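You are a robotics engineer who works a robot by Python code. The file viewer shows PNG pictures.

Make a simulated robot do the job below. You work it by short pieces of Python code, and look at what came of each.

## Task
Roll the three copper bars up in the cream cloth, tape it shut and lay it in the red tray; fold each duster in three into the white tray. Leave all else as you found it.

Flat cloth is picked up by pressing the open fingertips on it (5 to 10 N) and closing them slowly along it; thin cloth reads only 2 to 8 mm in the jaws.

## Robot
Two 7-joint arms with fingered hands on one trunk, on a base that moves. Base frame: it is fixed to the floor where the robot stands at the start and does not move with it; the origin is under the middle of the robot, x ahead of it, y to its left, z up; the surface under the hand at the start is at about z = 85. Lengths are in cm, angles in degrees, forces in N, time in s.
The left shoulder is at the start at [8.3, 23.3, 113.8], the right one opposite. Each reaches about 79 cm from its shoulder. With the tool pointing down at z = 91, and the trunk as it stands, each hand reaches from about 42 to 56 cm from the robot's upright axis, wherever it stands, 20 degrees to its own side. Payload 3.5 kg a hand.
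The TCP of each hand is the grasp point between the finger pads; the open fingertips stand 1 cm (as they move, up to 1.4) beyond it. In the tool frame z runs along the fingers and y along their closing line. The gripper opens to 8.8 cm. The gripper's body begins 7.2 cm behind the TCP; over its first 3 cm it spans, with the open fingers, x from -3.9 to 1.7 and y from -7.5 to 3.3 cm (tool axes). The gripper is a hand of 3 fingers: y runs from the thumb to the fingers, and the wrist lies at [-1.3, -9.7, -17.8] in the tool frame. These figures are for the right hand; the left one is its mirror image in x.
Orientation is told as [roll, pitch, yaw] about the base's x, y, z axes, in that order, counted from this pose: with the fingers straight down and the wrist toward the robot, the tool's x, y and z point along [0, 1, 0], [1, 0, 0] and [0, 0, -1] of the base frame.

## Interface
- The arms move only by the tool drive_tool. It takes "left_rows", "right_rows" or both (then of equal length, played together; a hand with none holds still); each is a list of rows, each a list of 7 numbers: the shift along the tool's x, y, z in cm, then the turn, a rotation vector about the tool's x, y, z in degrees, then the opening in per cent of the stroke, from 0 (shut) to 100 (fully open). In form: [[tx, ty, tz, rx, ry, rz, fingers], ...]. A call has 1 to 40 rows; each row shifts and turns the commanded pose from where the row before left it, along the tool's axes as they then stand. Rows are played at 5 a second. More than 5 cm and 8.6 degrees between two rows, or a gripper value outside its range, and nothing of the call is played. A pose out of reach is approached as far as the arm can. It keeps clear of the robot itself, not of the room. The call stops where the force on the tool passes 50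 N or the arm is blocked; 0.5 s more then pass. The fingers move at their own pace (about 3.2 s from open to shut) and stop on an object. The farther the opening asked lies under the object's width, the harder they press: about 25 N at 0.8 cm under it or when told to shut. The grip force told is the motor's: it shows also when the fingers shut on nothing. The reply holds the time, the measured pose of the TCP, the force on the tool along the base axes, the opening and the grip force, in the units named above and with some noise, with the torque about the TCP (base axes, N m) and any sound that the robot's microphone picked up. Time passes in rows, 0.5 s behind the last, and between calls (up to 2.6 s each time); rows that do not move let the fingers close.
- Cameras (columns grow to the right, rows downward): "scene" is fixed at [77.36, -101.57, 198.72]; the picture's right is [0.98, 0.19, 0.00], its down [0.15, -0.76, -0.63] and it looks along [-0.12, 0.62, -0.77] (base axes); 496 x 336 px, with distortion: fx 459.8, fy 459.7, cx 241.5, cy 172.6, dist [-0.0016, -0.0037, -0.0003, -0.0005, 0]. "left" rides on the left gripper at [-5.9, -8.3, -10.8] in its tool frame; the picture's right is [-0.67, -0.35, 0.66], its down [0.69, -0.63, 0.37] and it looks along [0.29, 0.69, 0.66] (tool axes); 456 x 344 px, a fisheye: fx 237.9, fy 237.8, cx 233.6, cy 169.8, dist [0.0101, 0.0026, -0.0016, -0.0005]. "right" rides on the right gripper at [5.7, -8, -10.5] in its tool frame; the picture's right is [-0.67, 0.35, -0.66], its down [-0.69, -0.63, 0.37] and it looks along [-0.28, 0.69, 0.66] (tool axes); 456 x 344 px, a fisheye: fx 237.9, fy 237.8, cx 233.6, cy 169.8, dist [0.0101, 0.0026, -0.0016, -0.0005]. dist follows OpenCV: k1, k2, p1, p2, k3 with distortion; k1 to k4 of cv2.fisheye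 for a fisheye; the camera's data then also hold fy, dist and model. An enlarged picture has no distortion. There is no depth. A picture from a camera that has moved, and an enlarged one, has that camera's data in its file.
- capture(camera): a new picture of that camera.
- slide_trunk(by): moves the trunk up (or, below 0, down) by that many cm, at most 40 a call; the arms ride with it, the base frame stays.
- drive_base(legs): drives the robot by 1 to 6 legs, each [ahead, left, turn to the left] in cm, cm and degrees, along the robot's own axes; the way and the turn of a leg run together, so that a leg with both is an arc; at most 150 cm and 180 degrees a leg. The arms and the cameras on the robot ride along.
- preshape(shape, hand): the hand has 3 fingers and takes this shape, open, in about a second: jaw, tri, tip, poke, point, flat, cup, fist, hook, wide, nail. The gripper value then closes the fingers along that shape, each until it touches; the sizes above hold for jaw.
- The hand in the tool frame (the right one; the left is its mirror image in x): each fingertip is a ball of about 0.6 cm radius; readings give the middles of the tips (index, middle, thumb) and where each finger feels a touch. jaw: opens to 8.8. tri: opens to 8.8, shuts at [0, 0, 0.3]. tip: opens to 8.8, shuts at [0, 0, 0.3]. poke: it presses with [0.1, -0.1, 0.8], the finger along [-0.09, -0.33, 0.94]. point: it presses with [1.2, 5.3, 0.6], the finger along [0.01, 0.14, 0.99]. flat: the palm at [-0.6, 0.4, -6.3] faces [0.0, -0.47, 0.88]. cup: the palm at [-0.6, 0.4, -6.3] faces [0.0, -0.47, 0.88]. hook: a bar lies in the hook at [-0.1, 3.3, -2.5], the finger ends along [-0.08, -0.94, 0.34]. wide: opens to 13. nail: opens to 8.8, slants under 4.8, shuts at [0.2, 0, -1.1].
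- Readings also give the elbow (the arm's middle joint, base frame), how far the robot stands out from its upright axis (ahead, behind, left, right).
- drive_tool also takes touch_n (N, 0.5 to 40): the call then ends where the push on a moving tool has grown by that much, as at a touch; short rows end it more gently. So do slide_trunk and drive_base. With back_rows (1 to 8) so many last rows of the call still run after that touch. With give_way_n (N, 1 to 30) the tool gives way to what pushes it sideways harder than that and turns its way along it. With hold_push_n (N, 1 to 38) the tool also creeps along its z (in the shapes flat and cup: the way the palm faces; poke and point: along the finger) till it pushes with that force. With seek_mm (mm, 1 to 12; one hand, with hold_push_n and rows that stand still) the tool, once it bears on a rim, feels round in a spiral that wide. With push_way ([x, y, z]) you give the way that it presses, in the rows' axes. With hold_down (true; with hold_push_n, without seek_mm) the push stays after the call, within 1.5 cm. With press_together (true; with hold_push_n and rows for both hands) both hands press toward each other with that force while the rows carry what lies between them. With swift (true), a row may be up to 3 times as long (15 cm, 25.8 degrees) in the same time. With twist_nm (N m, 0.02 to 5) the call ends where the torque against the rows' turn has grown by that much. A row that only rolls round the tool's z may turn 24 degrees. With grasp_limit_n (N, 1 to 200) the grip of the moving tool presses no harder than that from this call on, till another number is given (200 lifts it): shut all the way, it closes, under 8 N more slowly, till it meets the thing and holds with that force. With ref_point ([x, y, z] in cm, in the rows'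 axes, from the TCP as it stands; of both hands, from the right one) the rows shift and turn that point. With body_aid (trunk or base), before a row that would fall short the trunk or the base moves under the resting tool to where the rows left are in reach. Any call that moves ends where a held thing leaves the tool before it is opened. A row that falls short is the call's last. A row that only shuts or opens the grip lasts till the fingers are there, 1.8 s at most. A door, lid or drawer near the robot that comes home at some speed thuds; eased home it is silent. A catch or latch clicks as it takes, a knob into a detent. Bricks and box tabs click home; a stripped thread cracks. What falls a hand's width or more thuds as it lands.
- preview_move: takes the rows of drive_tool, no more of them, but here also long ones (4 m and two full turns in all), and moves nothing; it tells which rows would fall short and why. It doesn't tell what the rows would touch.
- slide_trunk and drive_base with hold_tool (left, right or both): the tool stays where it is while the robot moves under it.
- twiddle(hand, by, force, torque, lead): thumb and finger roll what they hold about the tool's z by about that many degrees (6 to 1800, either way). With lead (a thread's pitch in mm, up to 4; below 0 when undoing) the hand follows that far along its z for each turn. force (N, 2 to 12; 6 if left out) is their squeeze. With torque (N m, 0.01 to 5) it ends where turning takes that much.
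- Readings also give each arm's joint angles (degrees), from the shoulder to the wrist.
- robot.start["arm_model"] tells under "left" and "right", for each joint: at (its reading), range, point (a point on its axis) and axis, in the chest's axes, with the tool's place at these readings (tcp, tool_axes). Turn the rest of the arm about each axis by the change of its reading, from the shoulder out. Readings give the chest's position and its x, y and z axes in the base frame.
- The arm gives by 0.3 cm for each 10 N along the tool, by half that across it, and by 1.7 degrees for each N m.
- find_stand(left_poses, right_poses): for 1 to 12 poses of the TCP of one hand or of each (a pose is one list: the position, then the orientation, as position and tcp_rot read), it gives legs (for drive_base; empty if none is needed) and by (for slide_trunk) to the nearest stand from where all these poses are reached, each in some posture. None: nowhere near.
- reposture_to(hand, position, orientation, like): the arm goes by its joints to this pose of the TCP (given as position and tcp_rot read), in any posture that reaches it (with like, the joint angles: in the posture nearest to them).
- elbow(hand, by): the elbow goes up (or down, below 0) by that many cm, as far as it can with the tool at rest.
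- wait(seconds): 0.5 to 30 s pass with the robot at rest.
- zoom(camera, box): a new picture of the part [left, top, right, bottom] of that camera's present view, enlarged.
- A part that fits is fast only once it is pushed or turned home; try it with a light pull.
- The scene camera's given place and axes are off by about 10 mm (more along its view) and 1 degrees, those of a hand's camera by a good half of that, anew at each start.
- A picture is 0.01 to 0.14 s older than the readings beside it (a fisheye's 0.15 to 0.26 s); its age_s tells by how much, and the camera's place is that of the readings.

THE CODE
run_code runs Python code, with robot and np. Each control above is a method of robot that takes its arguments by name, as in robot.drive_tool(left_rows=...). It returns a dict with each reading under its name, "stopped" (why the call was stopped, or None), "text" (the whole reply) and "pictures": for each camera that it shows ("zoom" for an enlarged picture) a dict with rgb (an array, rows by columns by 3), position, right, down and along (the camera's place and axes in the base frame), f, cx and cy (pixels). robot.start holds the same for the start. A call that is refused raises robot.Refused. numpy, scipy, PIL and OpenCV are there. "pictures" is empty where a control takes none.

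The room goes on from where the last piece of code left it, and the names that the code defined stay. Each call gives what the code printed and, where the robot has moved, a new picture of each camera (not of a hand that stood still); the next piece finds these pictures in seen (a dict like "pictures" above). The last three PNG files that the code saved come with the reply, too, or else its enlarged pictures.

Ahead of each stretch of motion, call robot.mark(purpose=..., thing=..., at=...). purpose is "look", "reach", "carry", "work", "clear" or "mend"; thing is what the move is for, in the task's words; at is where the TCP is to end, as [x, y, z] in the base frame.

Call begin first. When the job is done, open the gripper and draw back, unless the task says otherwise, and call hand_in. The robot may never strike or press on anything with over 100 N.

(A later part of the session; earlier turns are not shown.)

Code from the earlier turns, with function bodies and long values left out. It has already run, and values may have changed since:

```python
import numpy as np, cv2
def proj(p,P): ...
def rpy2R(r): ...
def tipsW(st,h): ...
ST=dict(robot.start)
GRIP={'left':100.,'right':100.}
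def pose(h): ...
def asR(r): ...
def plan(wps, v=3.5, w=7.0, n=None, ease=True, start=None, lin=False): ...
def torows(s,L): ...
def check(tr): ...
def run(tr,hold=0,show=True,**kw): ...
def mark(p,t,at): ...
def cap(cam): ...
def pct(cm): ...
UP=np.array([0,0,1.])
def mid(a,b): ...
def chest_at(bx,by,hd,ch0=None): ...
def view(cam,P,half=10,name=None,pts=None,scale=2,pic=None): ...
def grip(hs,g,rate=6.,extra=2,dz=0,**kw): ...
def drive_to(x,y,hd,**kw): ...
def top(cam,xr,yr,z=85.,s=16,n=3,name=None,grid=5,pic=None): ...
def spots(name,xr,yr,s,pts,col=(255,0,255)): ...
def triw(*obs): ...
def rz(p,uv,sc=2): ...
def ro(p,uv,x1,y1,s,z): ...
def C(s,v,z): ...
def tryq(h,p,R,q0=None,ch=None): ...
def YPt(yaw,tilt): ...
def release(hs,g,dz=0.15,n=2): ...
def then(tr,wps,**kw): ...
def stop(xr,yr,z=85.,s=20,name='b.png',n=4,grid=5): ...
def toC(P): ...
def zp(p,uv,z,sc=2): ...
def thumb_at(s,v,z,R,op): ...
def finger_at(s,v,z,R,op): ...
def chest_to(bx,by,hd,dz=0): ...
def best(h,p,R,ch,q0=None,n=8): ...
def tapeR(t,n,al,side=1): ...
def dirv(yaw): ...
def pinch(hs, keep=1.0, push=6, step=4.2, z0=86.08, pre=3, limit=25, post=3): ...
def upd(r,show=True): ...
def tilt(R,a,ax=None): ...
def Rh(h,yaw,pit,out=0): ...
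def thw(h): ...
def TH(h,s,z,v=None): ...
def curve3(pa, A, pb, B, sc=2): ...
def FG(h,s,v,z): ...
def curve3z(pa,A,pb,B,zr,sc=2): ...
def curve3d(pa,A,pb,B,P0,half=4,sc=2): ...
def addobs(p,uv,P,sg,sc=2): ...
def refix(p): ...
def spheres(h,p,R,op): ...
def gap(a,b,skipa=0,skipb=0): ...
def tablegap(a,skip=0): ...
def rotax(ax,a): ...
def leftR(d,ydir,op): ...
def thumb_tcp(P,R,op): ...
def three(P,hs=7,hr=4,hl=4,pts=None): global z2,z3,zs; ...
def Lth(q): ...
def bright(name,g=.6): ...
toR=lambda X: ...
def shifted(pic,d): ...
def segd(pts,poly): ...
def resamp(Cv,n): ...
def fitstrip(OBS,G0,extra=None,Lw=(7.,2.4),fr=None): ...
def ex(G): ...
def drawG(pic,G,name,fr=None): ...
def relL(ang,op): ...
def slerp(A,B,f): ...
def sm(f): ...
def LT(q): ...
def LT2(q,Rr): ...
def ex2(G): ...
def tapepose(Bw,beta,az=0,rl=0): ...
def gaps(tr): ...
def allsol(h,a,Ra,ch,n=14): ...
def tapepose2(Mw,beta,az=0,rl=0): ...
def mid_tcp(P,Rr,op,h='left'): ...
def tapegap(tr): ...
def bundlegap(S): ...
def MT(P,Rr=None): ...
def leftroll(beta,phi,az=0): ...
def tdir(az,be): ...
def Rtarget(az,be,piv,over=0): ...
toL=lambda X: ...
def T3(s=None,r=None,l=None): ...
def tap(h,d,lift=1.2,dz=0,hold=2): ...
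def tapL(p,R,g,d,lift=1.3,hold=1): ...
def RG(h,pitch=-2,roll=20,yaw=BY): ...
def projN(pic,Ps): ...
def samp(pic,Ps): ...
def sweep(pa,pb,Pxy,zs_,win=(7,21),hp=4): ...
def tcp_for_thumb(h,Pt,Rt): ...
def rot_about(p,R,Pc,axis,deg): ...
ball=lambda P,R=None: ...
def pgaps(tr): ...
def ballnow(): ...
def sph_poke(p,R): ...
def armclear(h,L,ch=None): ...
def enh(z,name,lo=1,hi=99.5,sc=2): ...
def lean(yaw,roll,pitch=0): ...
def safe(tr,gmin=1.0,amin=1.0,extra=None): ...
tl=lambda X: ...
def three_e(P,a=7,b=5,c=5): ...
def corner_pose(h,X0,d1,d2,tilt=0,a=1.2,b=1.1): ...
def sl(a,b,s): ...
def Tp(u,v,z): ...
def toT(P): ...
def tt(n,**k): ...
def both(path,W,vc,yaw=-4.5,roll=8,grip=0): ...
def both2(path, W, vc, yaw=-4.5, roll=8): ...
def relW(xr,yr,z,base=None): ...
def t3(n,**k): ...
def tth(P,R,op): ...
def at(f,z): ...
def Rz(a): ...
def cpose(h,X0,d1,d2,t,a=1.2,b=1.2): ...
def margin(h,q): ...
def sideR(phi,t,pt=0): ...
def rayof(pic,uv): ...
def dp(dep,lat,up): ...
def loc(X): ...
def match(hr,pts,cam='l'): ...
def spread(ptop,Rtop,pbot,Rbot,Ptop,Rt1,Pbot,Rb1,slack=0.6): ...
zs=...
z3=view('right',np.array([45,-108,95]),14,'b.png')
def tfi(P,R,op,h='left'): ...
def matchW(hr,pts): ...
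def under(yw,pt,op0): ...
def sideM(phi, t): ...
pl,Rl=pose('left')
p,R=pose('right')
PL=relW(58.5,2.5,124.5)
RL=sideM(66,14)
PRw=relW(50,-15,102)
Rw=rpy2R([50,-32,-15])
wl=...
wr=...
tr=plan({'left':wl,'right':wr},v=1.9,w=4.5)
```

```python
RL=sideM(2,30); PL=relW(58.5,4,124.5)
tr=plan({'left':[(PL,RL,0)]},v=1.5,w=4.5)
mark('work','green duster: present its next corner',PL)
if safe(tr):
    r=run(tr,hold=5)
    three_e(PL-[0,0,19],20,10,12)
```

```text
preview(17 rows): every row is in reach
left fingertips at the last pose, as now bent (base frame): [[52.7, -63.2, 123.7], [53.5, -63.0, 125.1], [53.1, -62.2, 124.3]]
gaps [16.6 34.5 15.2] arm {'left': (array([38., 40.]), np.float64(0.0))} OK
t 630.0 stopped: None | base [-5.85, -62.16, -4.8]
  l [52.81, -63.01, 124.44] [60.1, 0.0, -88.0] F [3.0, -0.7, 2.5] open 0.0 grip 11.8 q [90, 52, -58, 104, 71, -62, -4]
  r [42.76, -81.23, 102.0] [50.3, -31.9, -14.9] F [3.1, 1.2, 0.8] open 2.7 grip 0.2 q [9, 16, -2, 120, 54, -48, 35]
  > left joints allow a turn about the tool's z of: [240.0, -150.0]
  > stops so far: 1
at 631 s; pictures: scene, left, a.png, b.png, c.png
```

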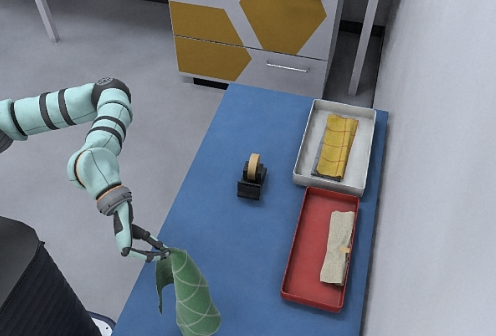

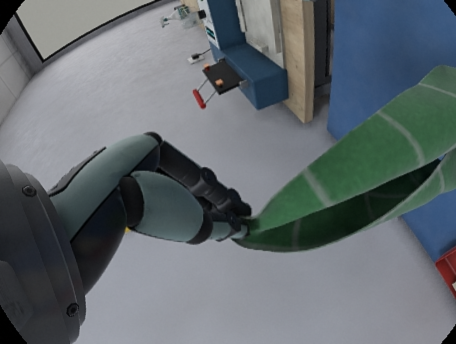

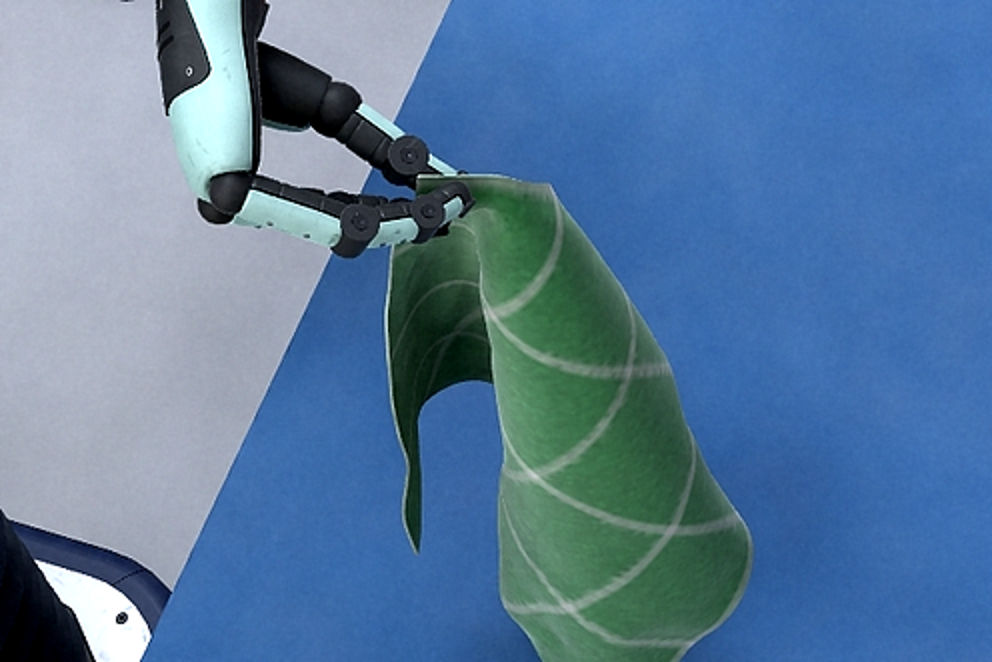

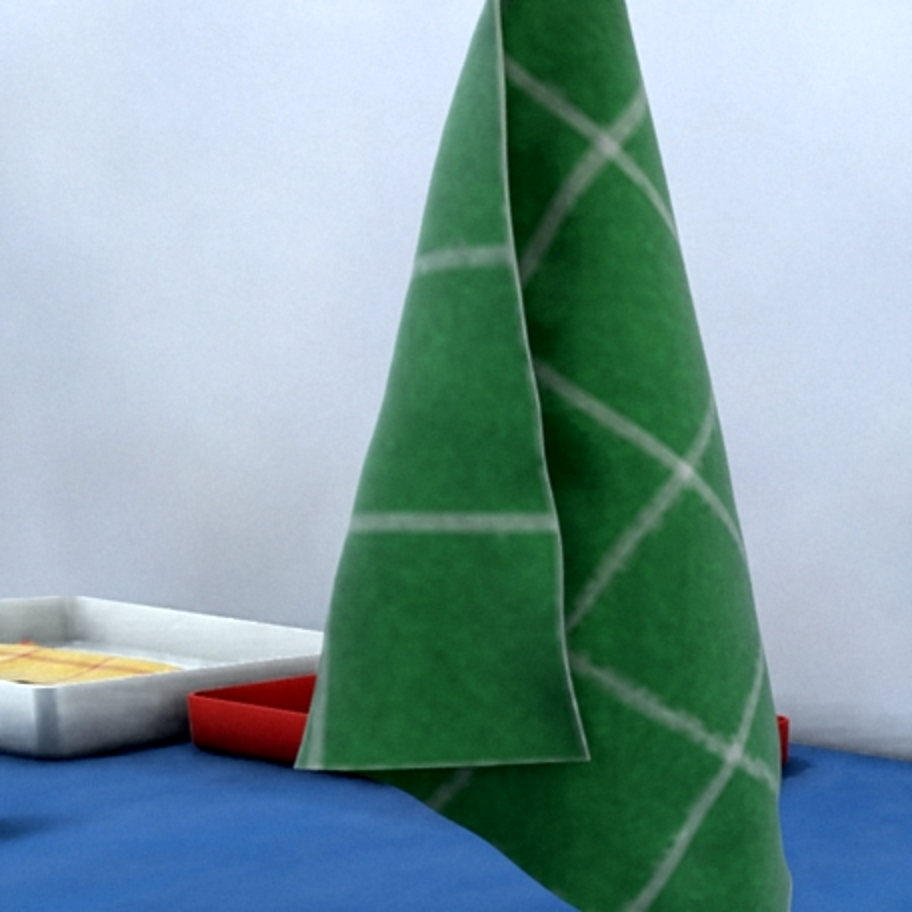

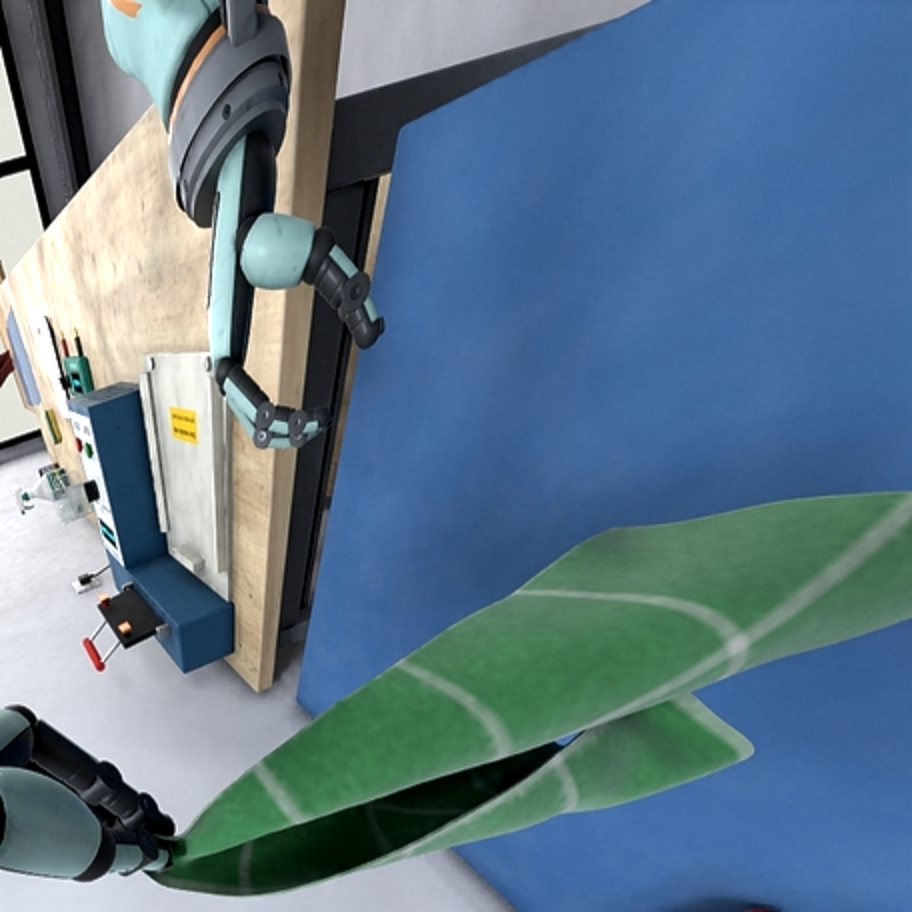

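```python
three_e(np.array([49,-65,101]),10,7,7)
```

```text
at 632 s; pictures: a.png, b.png, c.png
```

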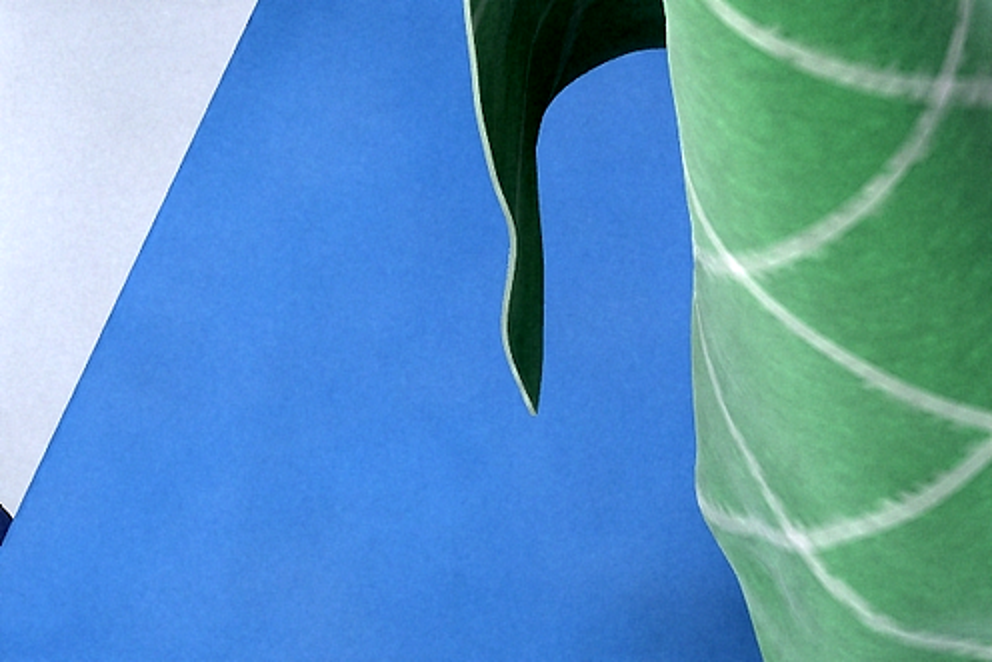

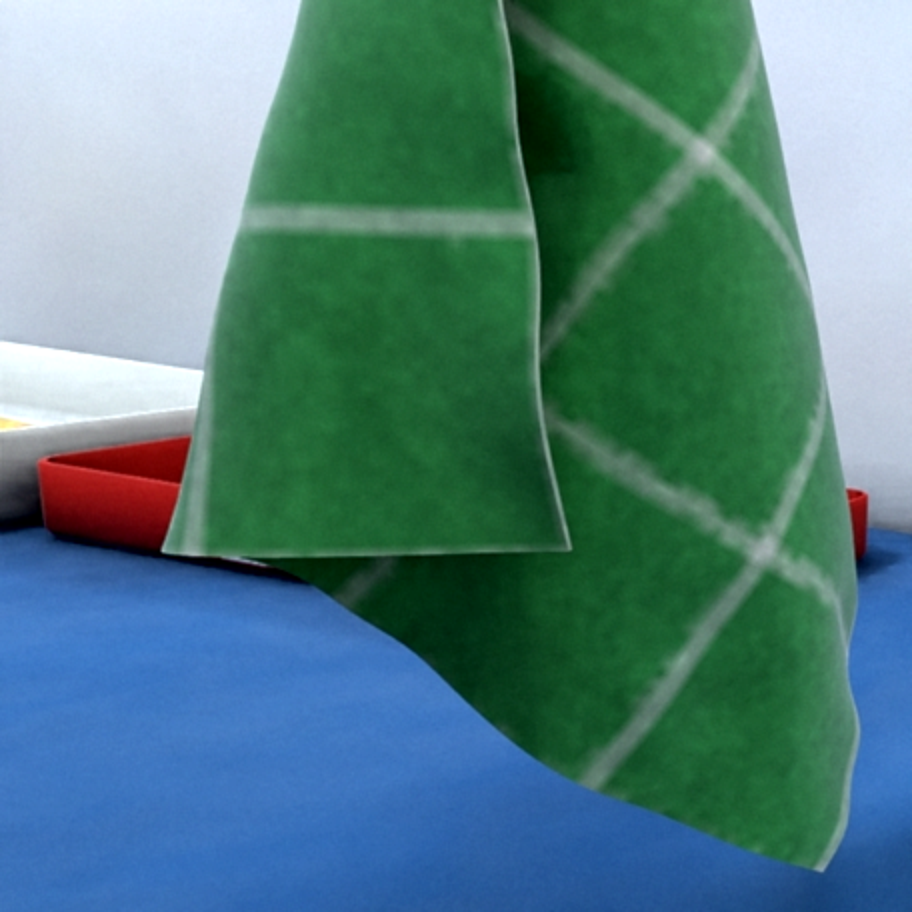

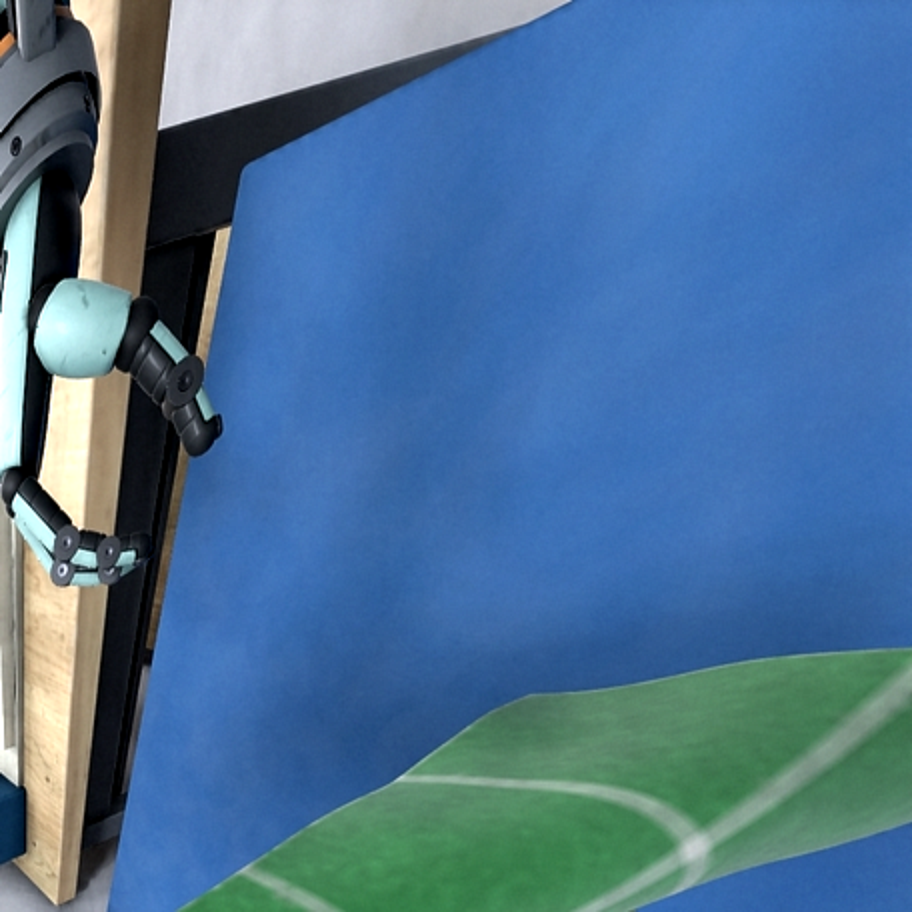

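```python
E0=t3('E',s=(535,415),r=(571,549),l=(531,695)); t3('E sr',s=(535,415),r=(571,549)); t3('E rl',r=(571,549),l=(531,695))
E3=t3('hem3',r=(534,226),l=(400,778))
def matchSR(hs,pts):
    hs=np.array(hs,float); n=len(hs)-1
    hd=np.array([np.interp(np.linspace(0,n,20*n+1),range(n+1),hs[:,k]) for k in (0,1)]).T
    out=[]
    for uv in pts:
        res=[T3(s=tuple(q),r=uv) for q in hd]; k=np.argmin([x[1].sum() for x in res]); out.append(res[k][0]); print(uv,np.round(hd[k]),np.round(res[k][0],2),np.round(res[k][1],2))
    return out
matchSR([(535,415),(520,385),(505,340),(508,290),(512,240),(490,160),(475,90)],[(560,500),(546,430),(538,350)])
matchSR([(535,415),(542,390),(544,300),(540,200),(538,140),(560,90)],[(500,551),(420,553),(300,555)])
t3('main',s=(738,266),r=(705,153)); t3('main',s=(803,545),r=(765,549))
```

```text
E [ 49.35 -65.09  98.9 ] [0.08 0.05 0.08]
E sr [ 49.41 -65.04  98.87] [0.04 0.04]
E rl [ 49.27 -65.11  98.95] [0.01 0.01]
hem3 [ 49.49 -64.24 105.51] [0. 0.]
(560, 500) [519. 383.] [ 49.22 -64.91  99.98] [0. 0.]
(546, 430) [506. 342.] [ 49.11 -64.72 101.45] [0.01 0.01]
(538, 350) [508. 298.] [ 49.29 -64.44 103.04] [0. 0.]
(500, 551) [543. 345.] [ 49.11 -63.62  98.74] [0.02 0.02]
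(420, 553) [543. 280.] [ 48.66 -62.26  98.64] [0.01 0.01]
(300, 555) [540. 188.] [ 47.95 -60.34  98.54] [0.01 0.01]
main [ 54.45 -64.55 107.25] [0.06 0.06]
main [ 55.04 -65.91  97.37] [0.11 0.11]
at 632 s; pictures: none, as the robot has not moved
```

```python
RG=sideM(88,12); zt=RG[:,2]; yt=RG[:,1]
PP=np.array([49.03,-63.7,100.05]); TG=PP-0.3*zt
p,R=pose('right')
w=[(TG-7.5*zt-0.6*yt,slerp(R,RG,.85),pct(2.5)),(TG-3.2*zt-0.3*yt,RG,pct(2.5))]
t1=plan({'right':w},v=1.5,w=4)
t2=plan({'right':[(TG-0.3*yt,RG,pct(2.5))]},v=0.8,start={'right':t1['right'][-1]})
L=t1['right']+[(a_,b_,pct(2.5)) for a_,b_,_ in t2['right']]
mark('reach','green duster second corner',TG)
if safe({'right':L}):
    r=run({'right':L},hold=1)
    print(np.round(tipsW(ST,'right'),2))
    three_e(PP,8,5,7)
```

```text
preview(21 rows): every row is in reach
right fingertips at the last pose, as now bent (base frame): [[50.6, -63.7, 100.5], [50.6, -64.0, 99.1], [46.7, -63.8, 100.0]]
gaps [18.3 37.7 12.5] arm {'right': (array([10.3, 43.7]), np.float64(0.02))} OK
t 636.6 stopped: None | base [-5.85, -62.16, -4.8]
  l [52.82, -62.97, 124.45] [60.1, 0.0, -88.0] F [4.0, 1.2, 1.6] open 0.0 grip 12.4 q [90, 52, -58, 104, 71, -62, -4]
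  r [48.71, -64.07, 100.1] [77.8, -0.3, -2.3] F [2.9, -0.3, 0.4] open 2.6 grip 0.0 q [32, 14, -20, 88, 79, -42, 51]
  > right joints allow a turn about the tool's z of: [130.0, -80.0]
  > stops so far: 1
[[ 50.57 -63.73 100.52]
 [ 50.62 -64.08  99.18]
 [ 46.73 -63.83 100.03]]
at 637 s; pictures: scene, right, a.png, b.png, c.png
```

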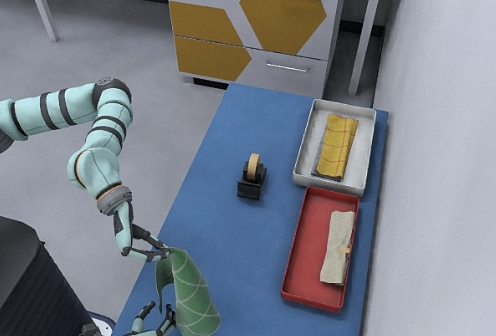

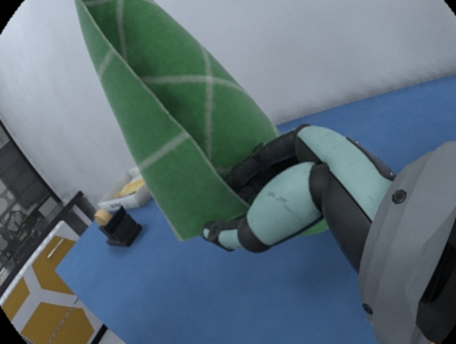

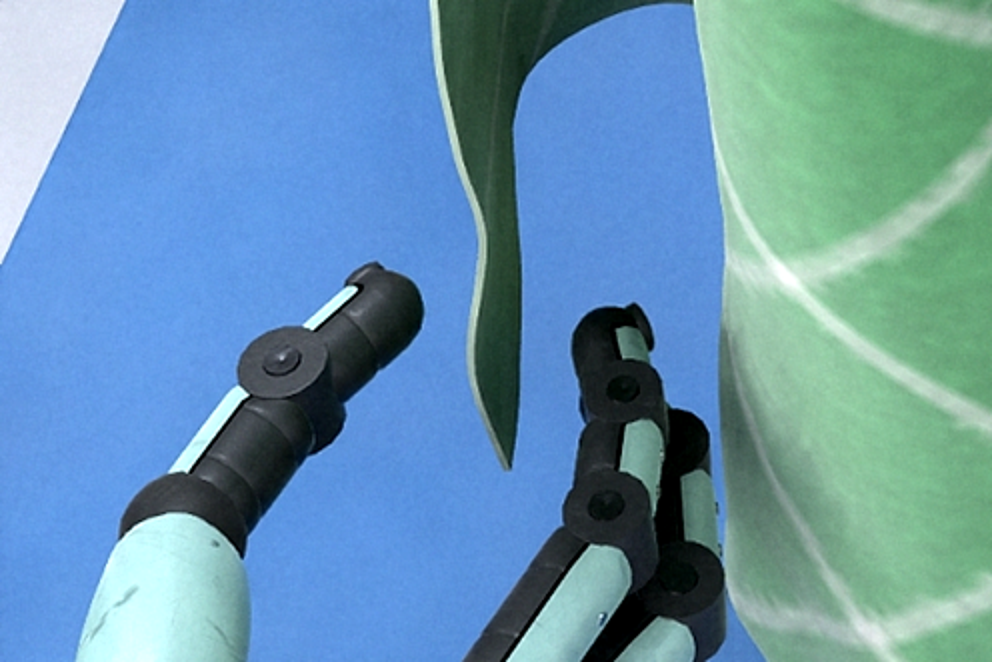

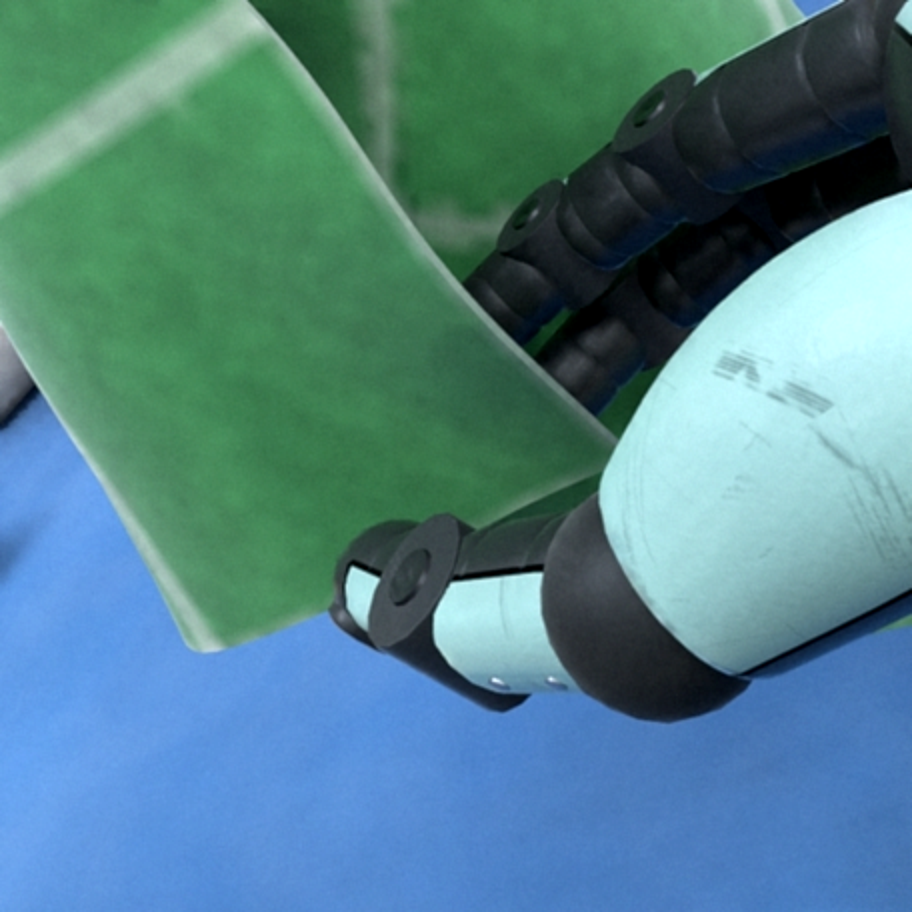

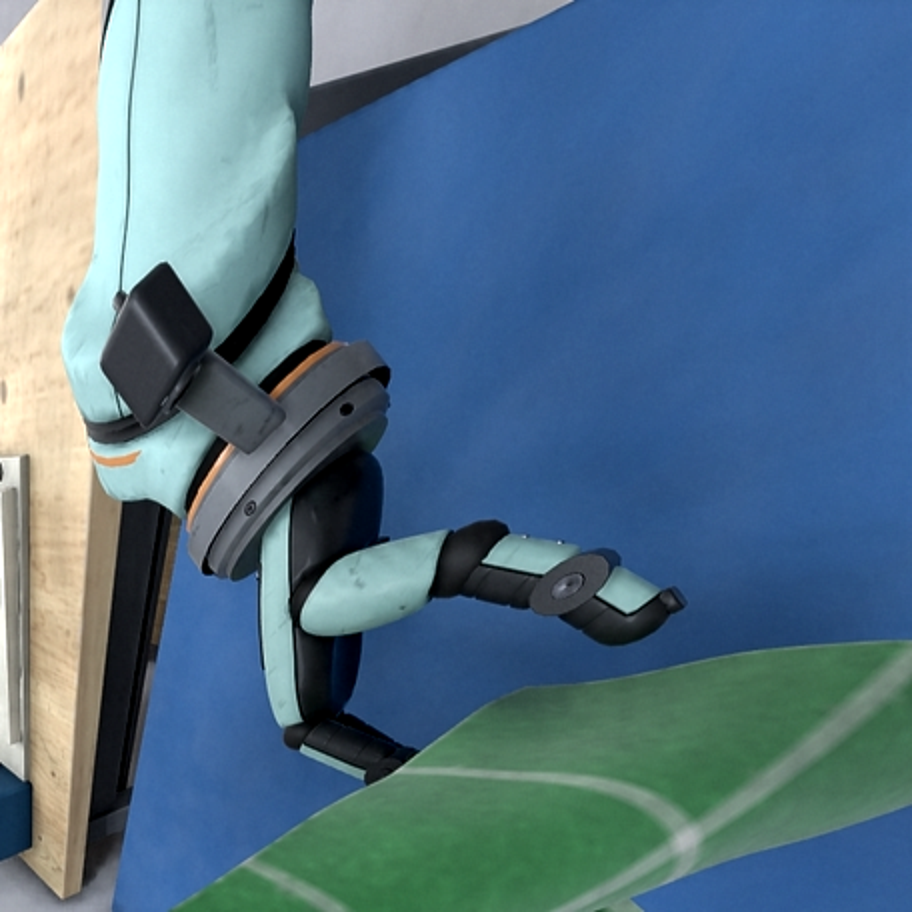

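```python
t3('E',s=(507,470),l=(526,687))
print([np.round(2*np.array(proj(zs,q))) for q in tipsW(ST,'right')],np.round(2*np.array(proj(zs,E0))),np.round(2*np.array(proj(z3,E0))),np.round(2*np.array(proj(z3,PP))))
```

```text
E [ 49.29 -65.31  98.92] [0.07 0.07]
[array([599., 350.]), array([607., 407.]), array([364., 321.])] [511. 460.] [617. 458.] [467. 428.]
at 637 s; pictures: none, as the robot has not moved
```

```python
TG2=TG-0.2*zt+0.05*yt
L=[(TG-0.3*yt+(TG2-TG+0.3*yt)*min(1,(k+1)/3),RG,pct(o)) for k,o in enumerate((2.0,1.5,1.0,.5,0,0,0,0))]
mark('reach','green duster second corner',TG2)
r=run({'right':L},grasp_limit_n=12)
if r['stopped'] and 'left the tool' in r['stopped']:
    r=robot.drive_tool(right_rows=[[0]*7]*3); upd(r)
GRIP['right']=0.0
print(r['right_fingertips'],np.linalg.norm(pose('left')[0]-pose('right')[0]))
three_e(PP,8,5,7)
```

```text
t 640.5 stopped: None | base [-5.85, -62.16, -4.8]
  l [52.82, -62.97, 124.43] [60.1, 0.0, -88.0] F [3.1, 0.8, 1.3] open 0.0 grip 11.9 q [90, 52, -58, 104, 71, -62, -4]
  r [49.07, -64.18, 100.17] [78.1, 0.4, -1.8] F [0.3, -0.2, 0.6] open 0.0 grip 11.6 q [33, 14, -20, 87, 81, -43, 50]
  > right joints allow a turn about the tool's z of: [130.0, -80.0]
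  > stops so far: 1
[[0.81, -0.15, 0.18], [-1.15, 0.16, 0.39], [-0.15, -0.67, 0.42]] 24.577920986120862
at 642 s; pictures: scene, right, a.png, b.png, c.png
```

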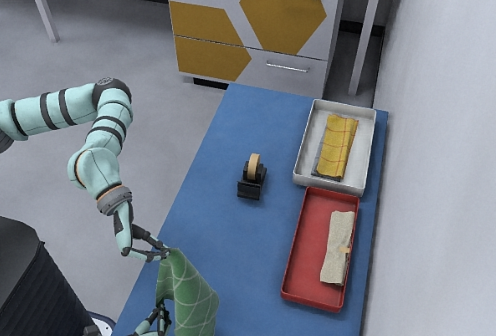

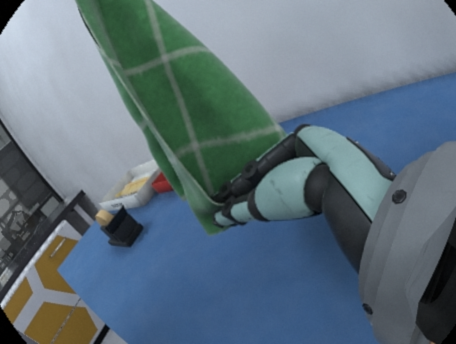

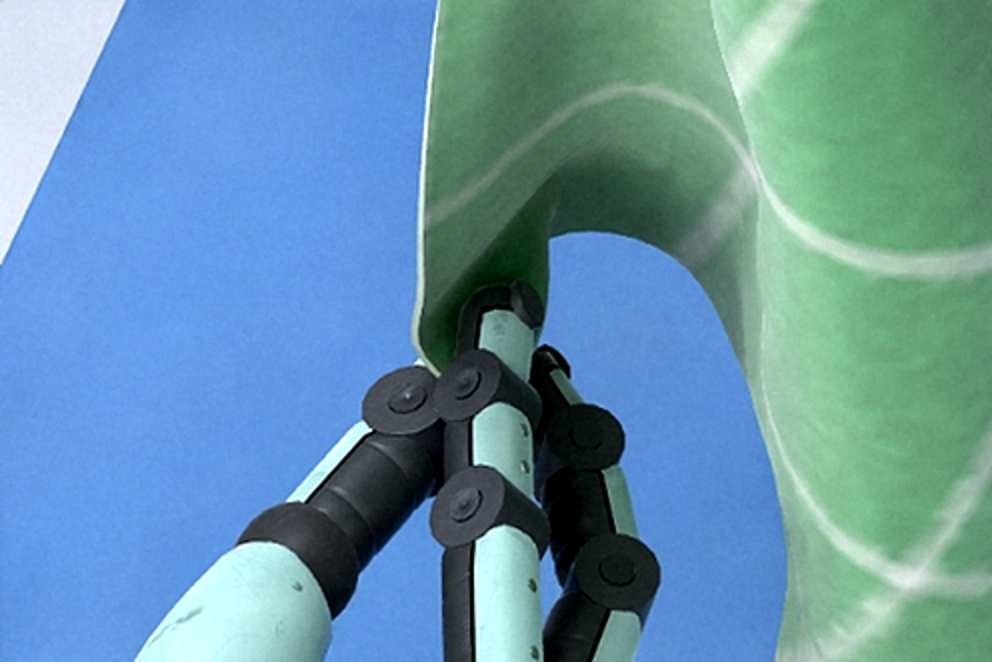

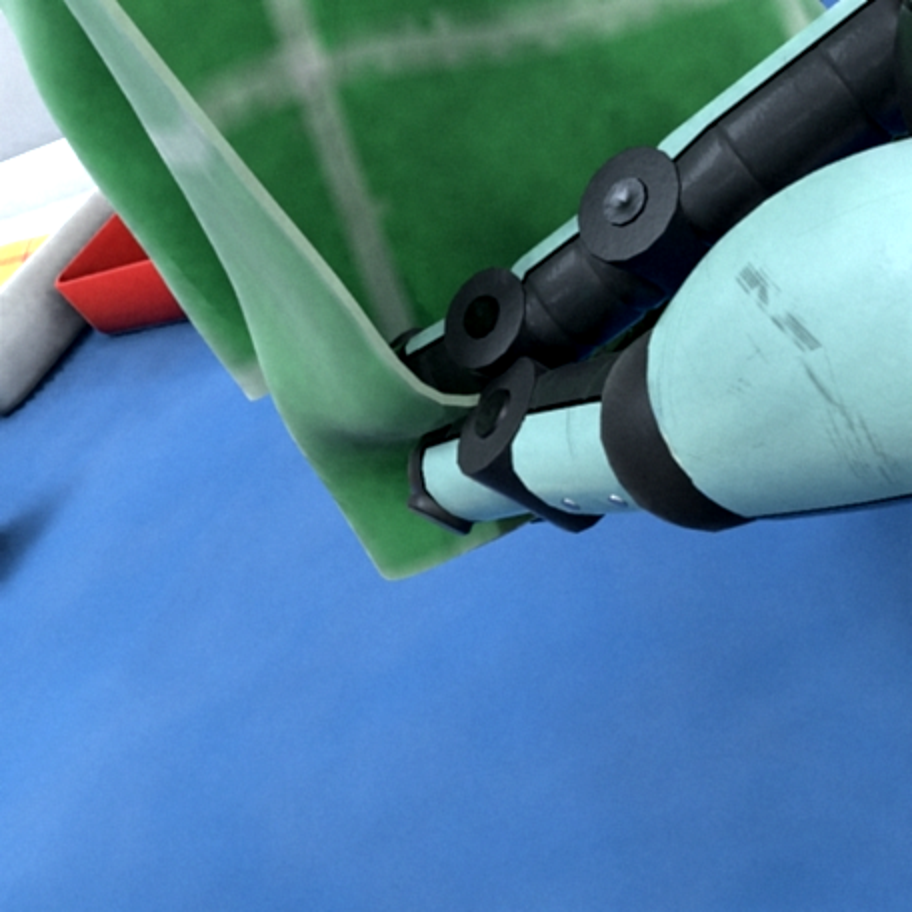

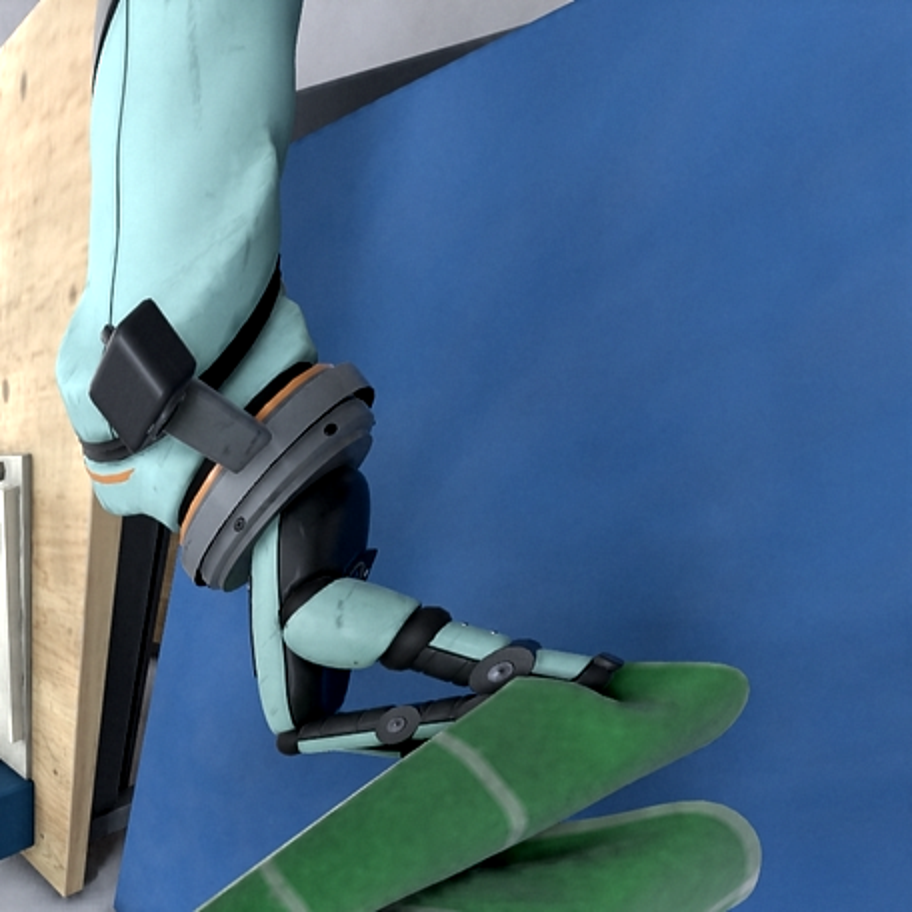

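```python
pl,Rl=pose('left'); p,R=pose('right')
W=24.3
PL1=relW(65,W/2-2,120.5); PR1=relW(65,-W/2-2,120.5)
RL1=lean(-4.8,-8,-15); RR1=lean(-4.8,8,-15)
wl,wr=spread(pl,Rl,p,R,PL1,RL1,PR1,RR1,slack=0.9)
tr=plan({'left':wl,'right':wr},v=1.6,w=4.5)
print(np.round([np.linalg.norm(a_[0]-b_[0]) for a_,b_ in zip(tr['left'],tr['right'])],1))
mark('work','green duster: spread by two corners',PR1)
if safe(tr):
    r=run(tr,hold=3)
    M=(PL1+PR1)/2-[0,0,14]
    three_e(M,28,18,18)
```

```text
[24.4 24.  23.7 23.4 23.3 23.3 23.3 23.4 23.4 23.4 23.4 23.4 23.4 23.5 23.6 23.8 23.9 23.8 23.8 23.8 23.9 24.1 24.2 24.3]
preview(24 rows): every row is in reach
left fingertips at the last pose, as now bent (base frame): [[59.8, -58.2, 120.4], [59.9, -56.7, 120.1], [59.1, -57.4, 120.0]]
right fingertips at the last pose, as now bent (base frame): [[57.8, -80.9, 120.3], [57.8, -82.7, 120.0], [57.3, -81.8, 120.0]]
gaps [10.6 34.5 13. ] arm {'left': (array([34.9, 37.6]), np.float64(0.02)), 'right': (array([10.9, 44. ]), np.float64(0.01))} OK
t 647.2 stopped: None | base [-5.85, -62.16, -4.8]
  l [59.68, -57.55, 120.54] [-8.2, -14.7, -2.5] F [0.1, 0.5, -0.1] open 0.0 grip 12.3 q [88, 43, -51, 82, 76, -90, 85]
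  r [57.65, -81.72, 120.56] [8.6, -14.9, -6.7] F [1.5, 0.3, -0.9] open 0.0 grip 12.4 q [76, 38, -29, 84, 71, -100, 75]
  > left joints allow a turn about the tool's z of: [90.0, -80.0]
  > right joints allow a turn about the tool's z of: [90.0, -90.0]
  > stops so far: 1
at 648 s; pictures: scene, right, left, a.png, b.png, c.png
```

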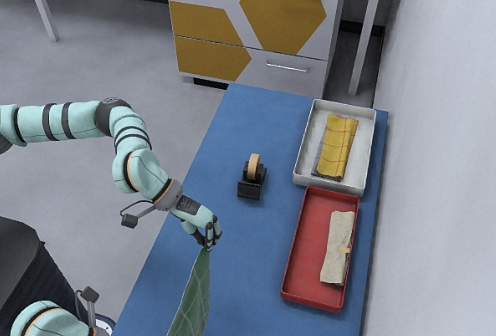

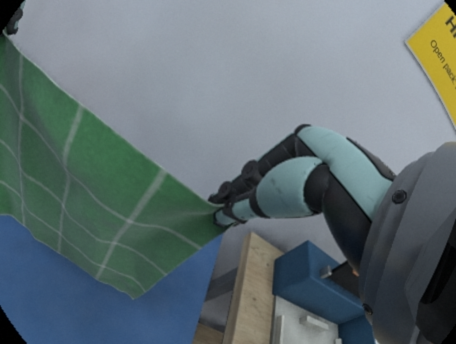

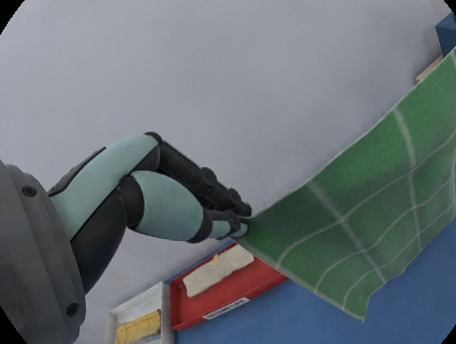

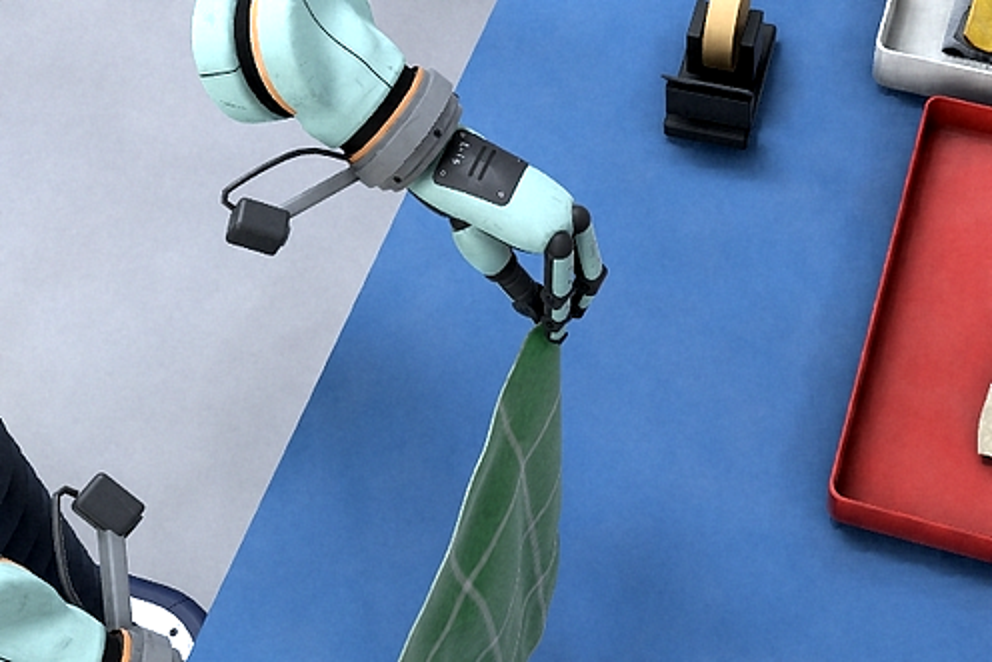

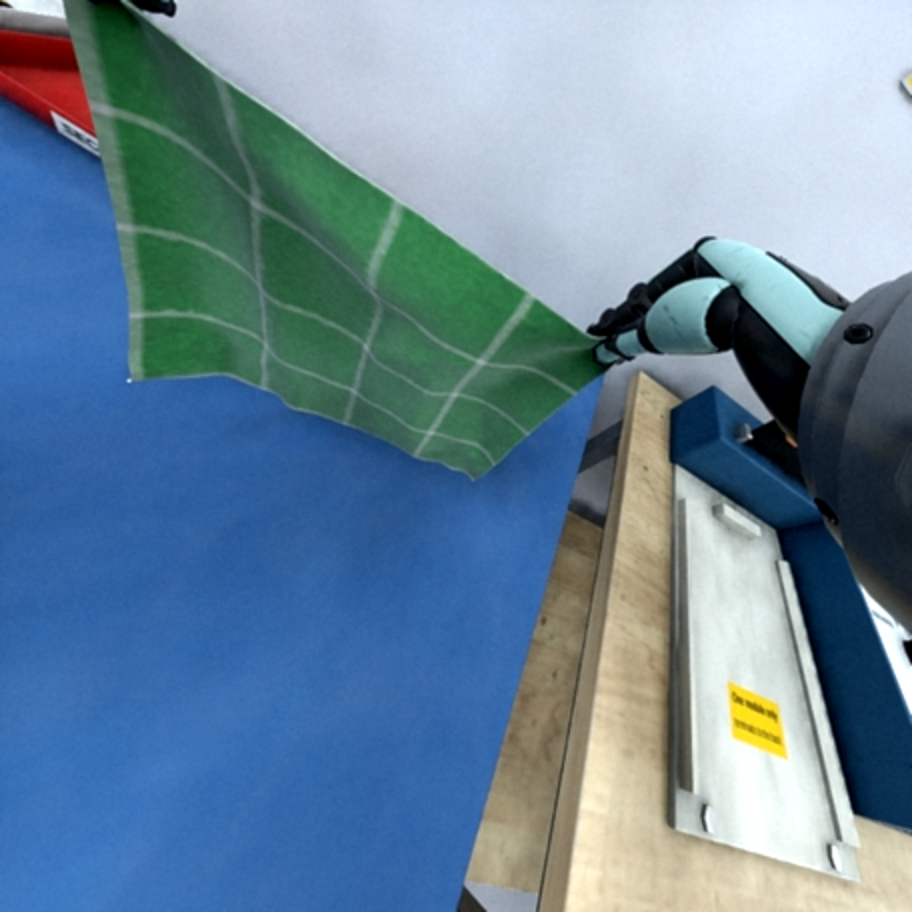

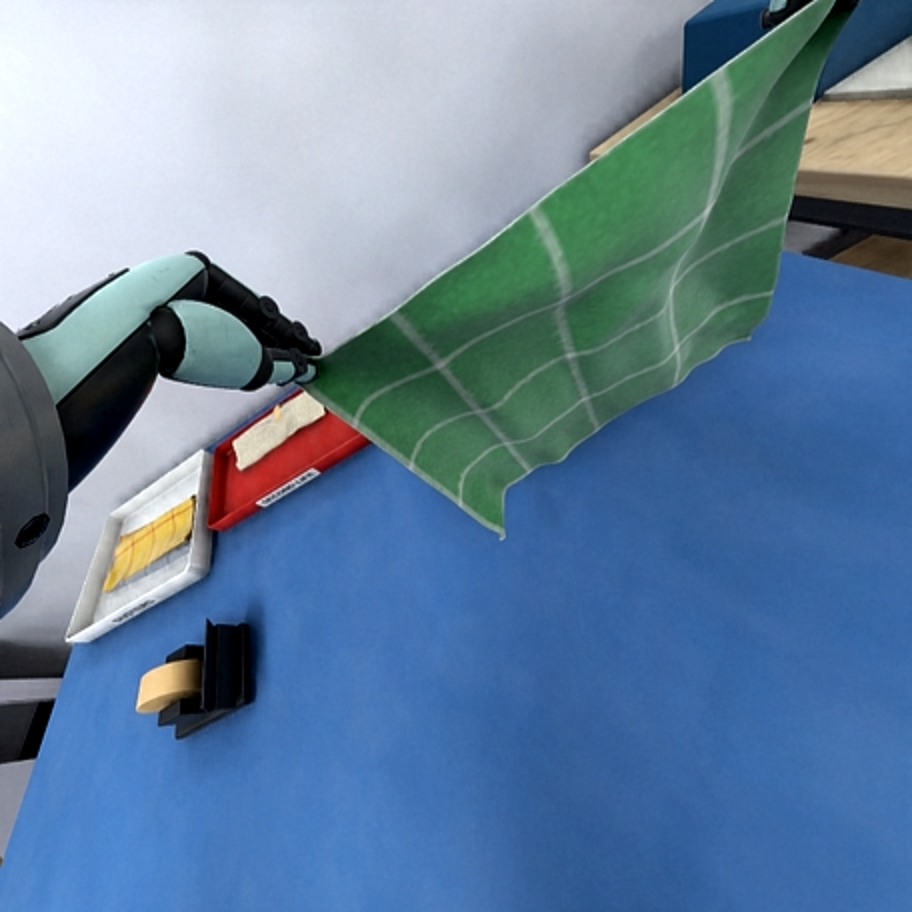

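```python
mark('carry','green duster',Tp(-1.5,12,120.5))
r=drive_to(18.0,13.0,-4.5)
print(toT(pose('left')[0]),toT(pose('right')[0]))
```

```text
t 652.2 stopped: None | base [18.08, 13.05, -4.9]
  l [83.77, 17.4, 120.51] [-8.2, -14.7, -2.6] F [0.3, -0.2, -1.8] open 0.0 grip 11.6 q [88, 43, -50, 82, 76, -90, 85]
  r [81.69, -6.84, 120.53] [8.2, -15.0, -6.7] F [-0.1, 0.6, -0.2] open 0.0 grip 12.3 q [76, 38, -29, 84, 70, -100, 75]
  > stops so far: 1
[ -2.09  10.87 120.51] [ -2.26 -13.46 120.53]
at 652 s; pictures: scene, right, left
```

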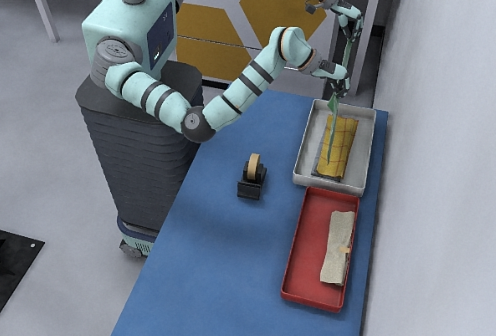

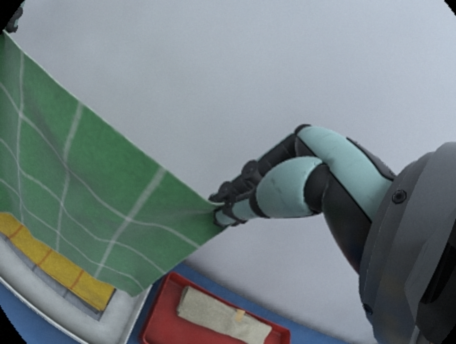

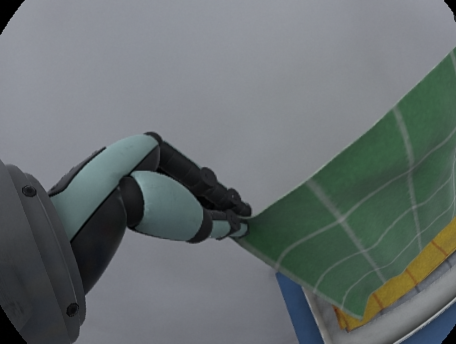

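```python
M=(pose('left')[0]+pose('right')[0])/2-[0,0,17]
three_e(M,30,18,18)
```

```text
at 653 s; pictures: a.png, b.png, c.png
```

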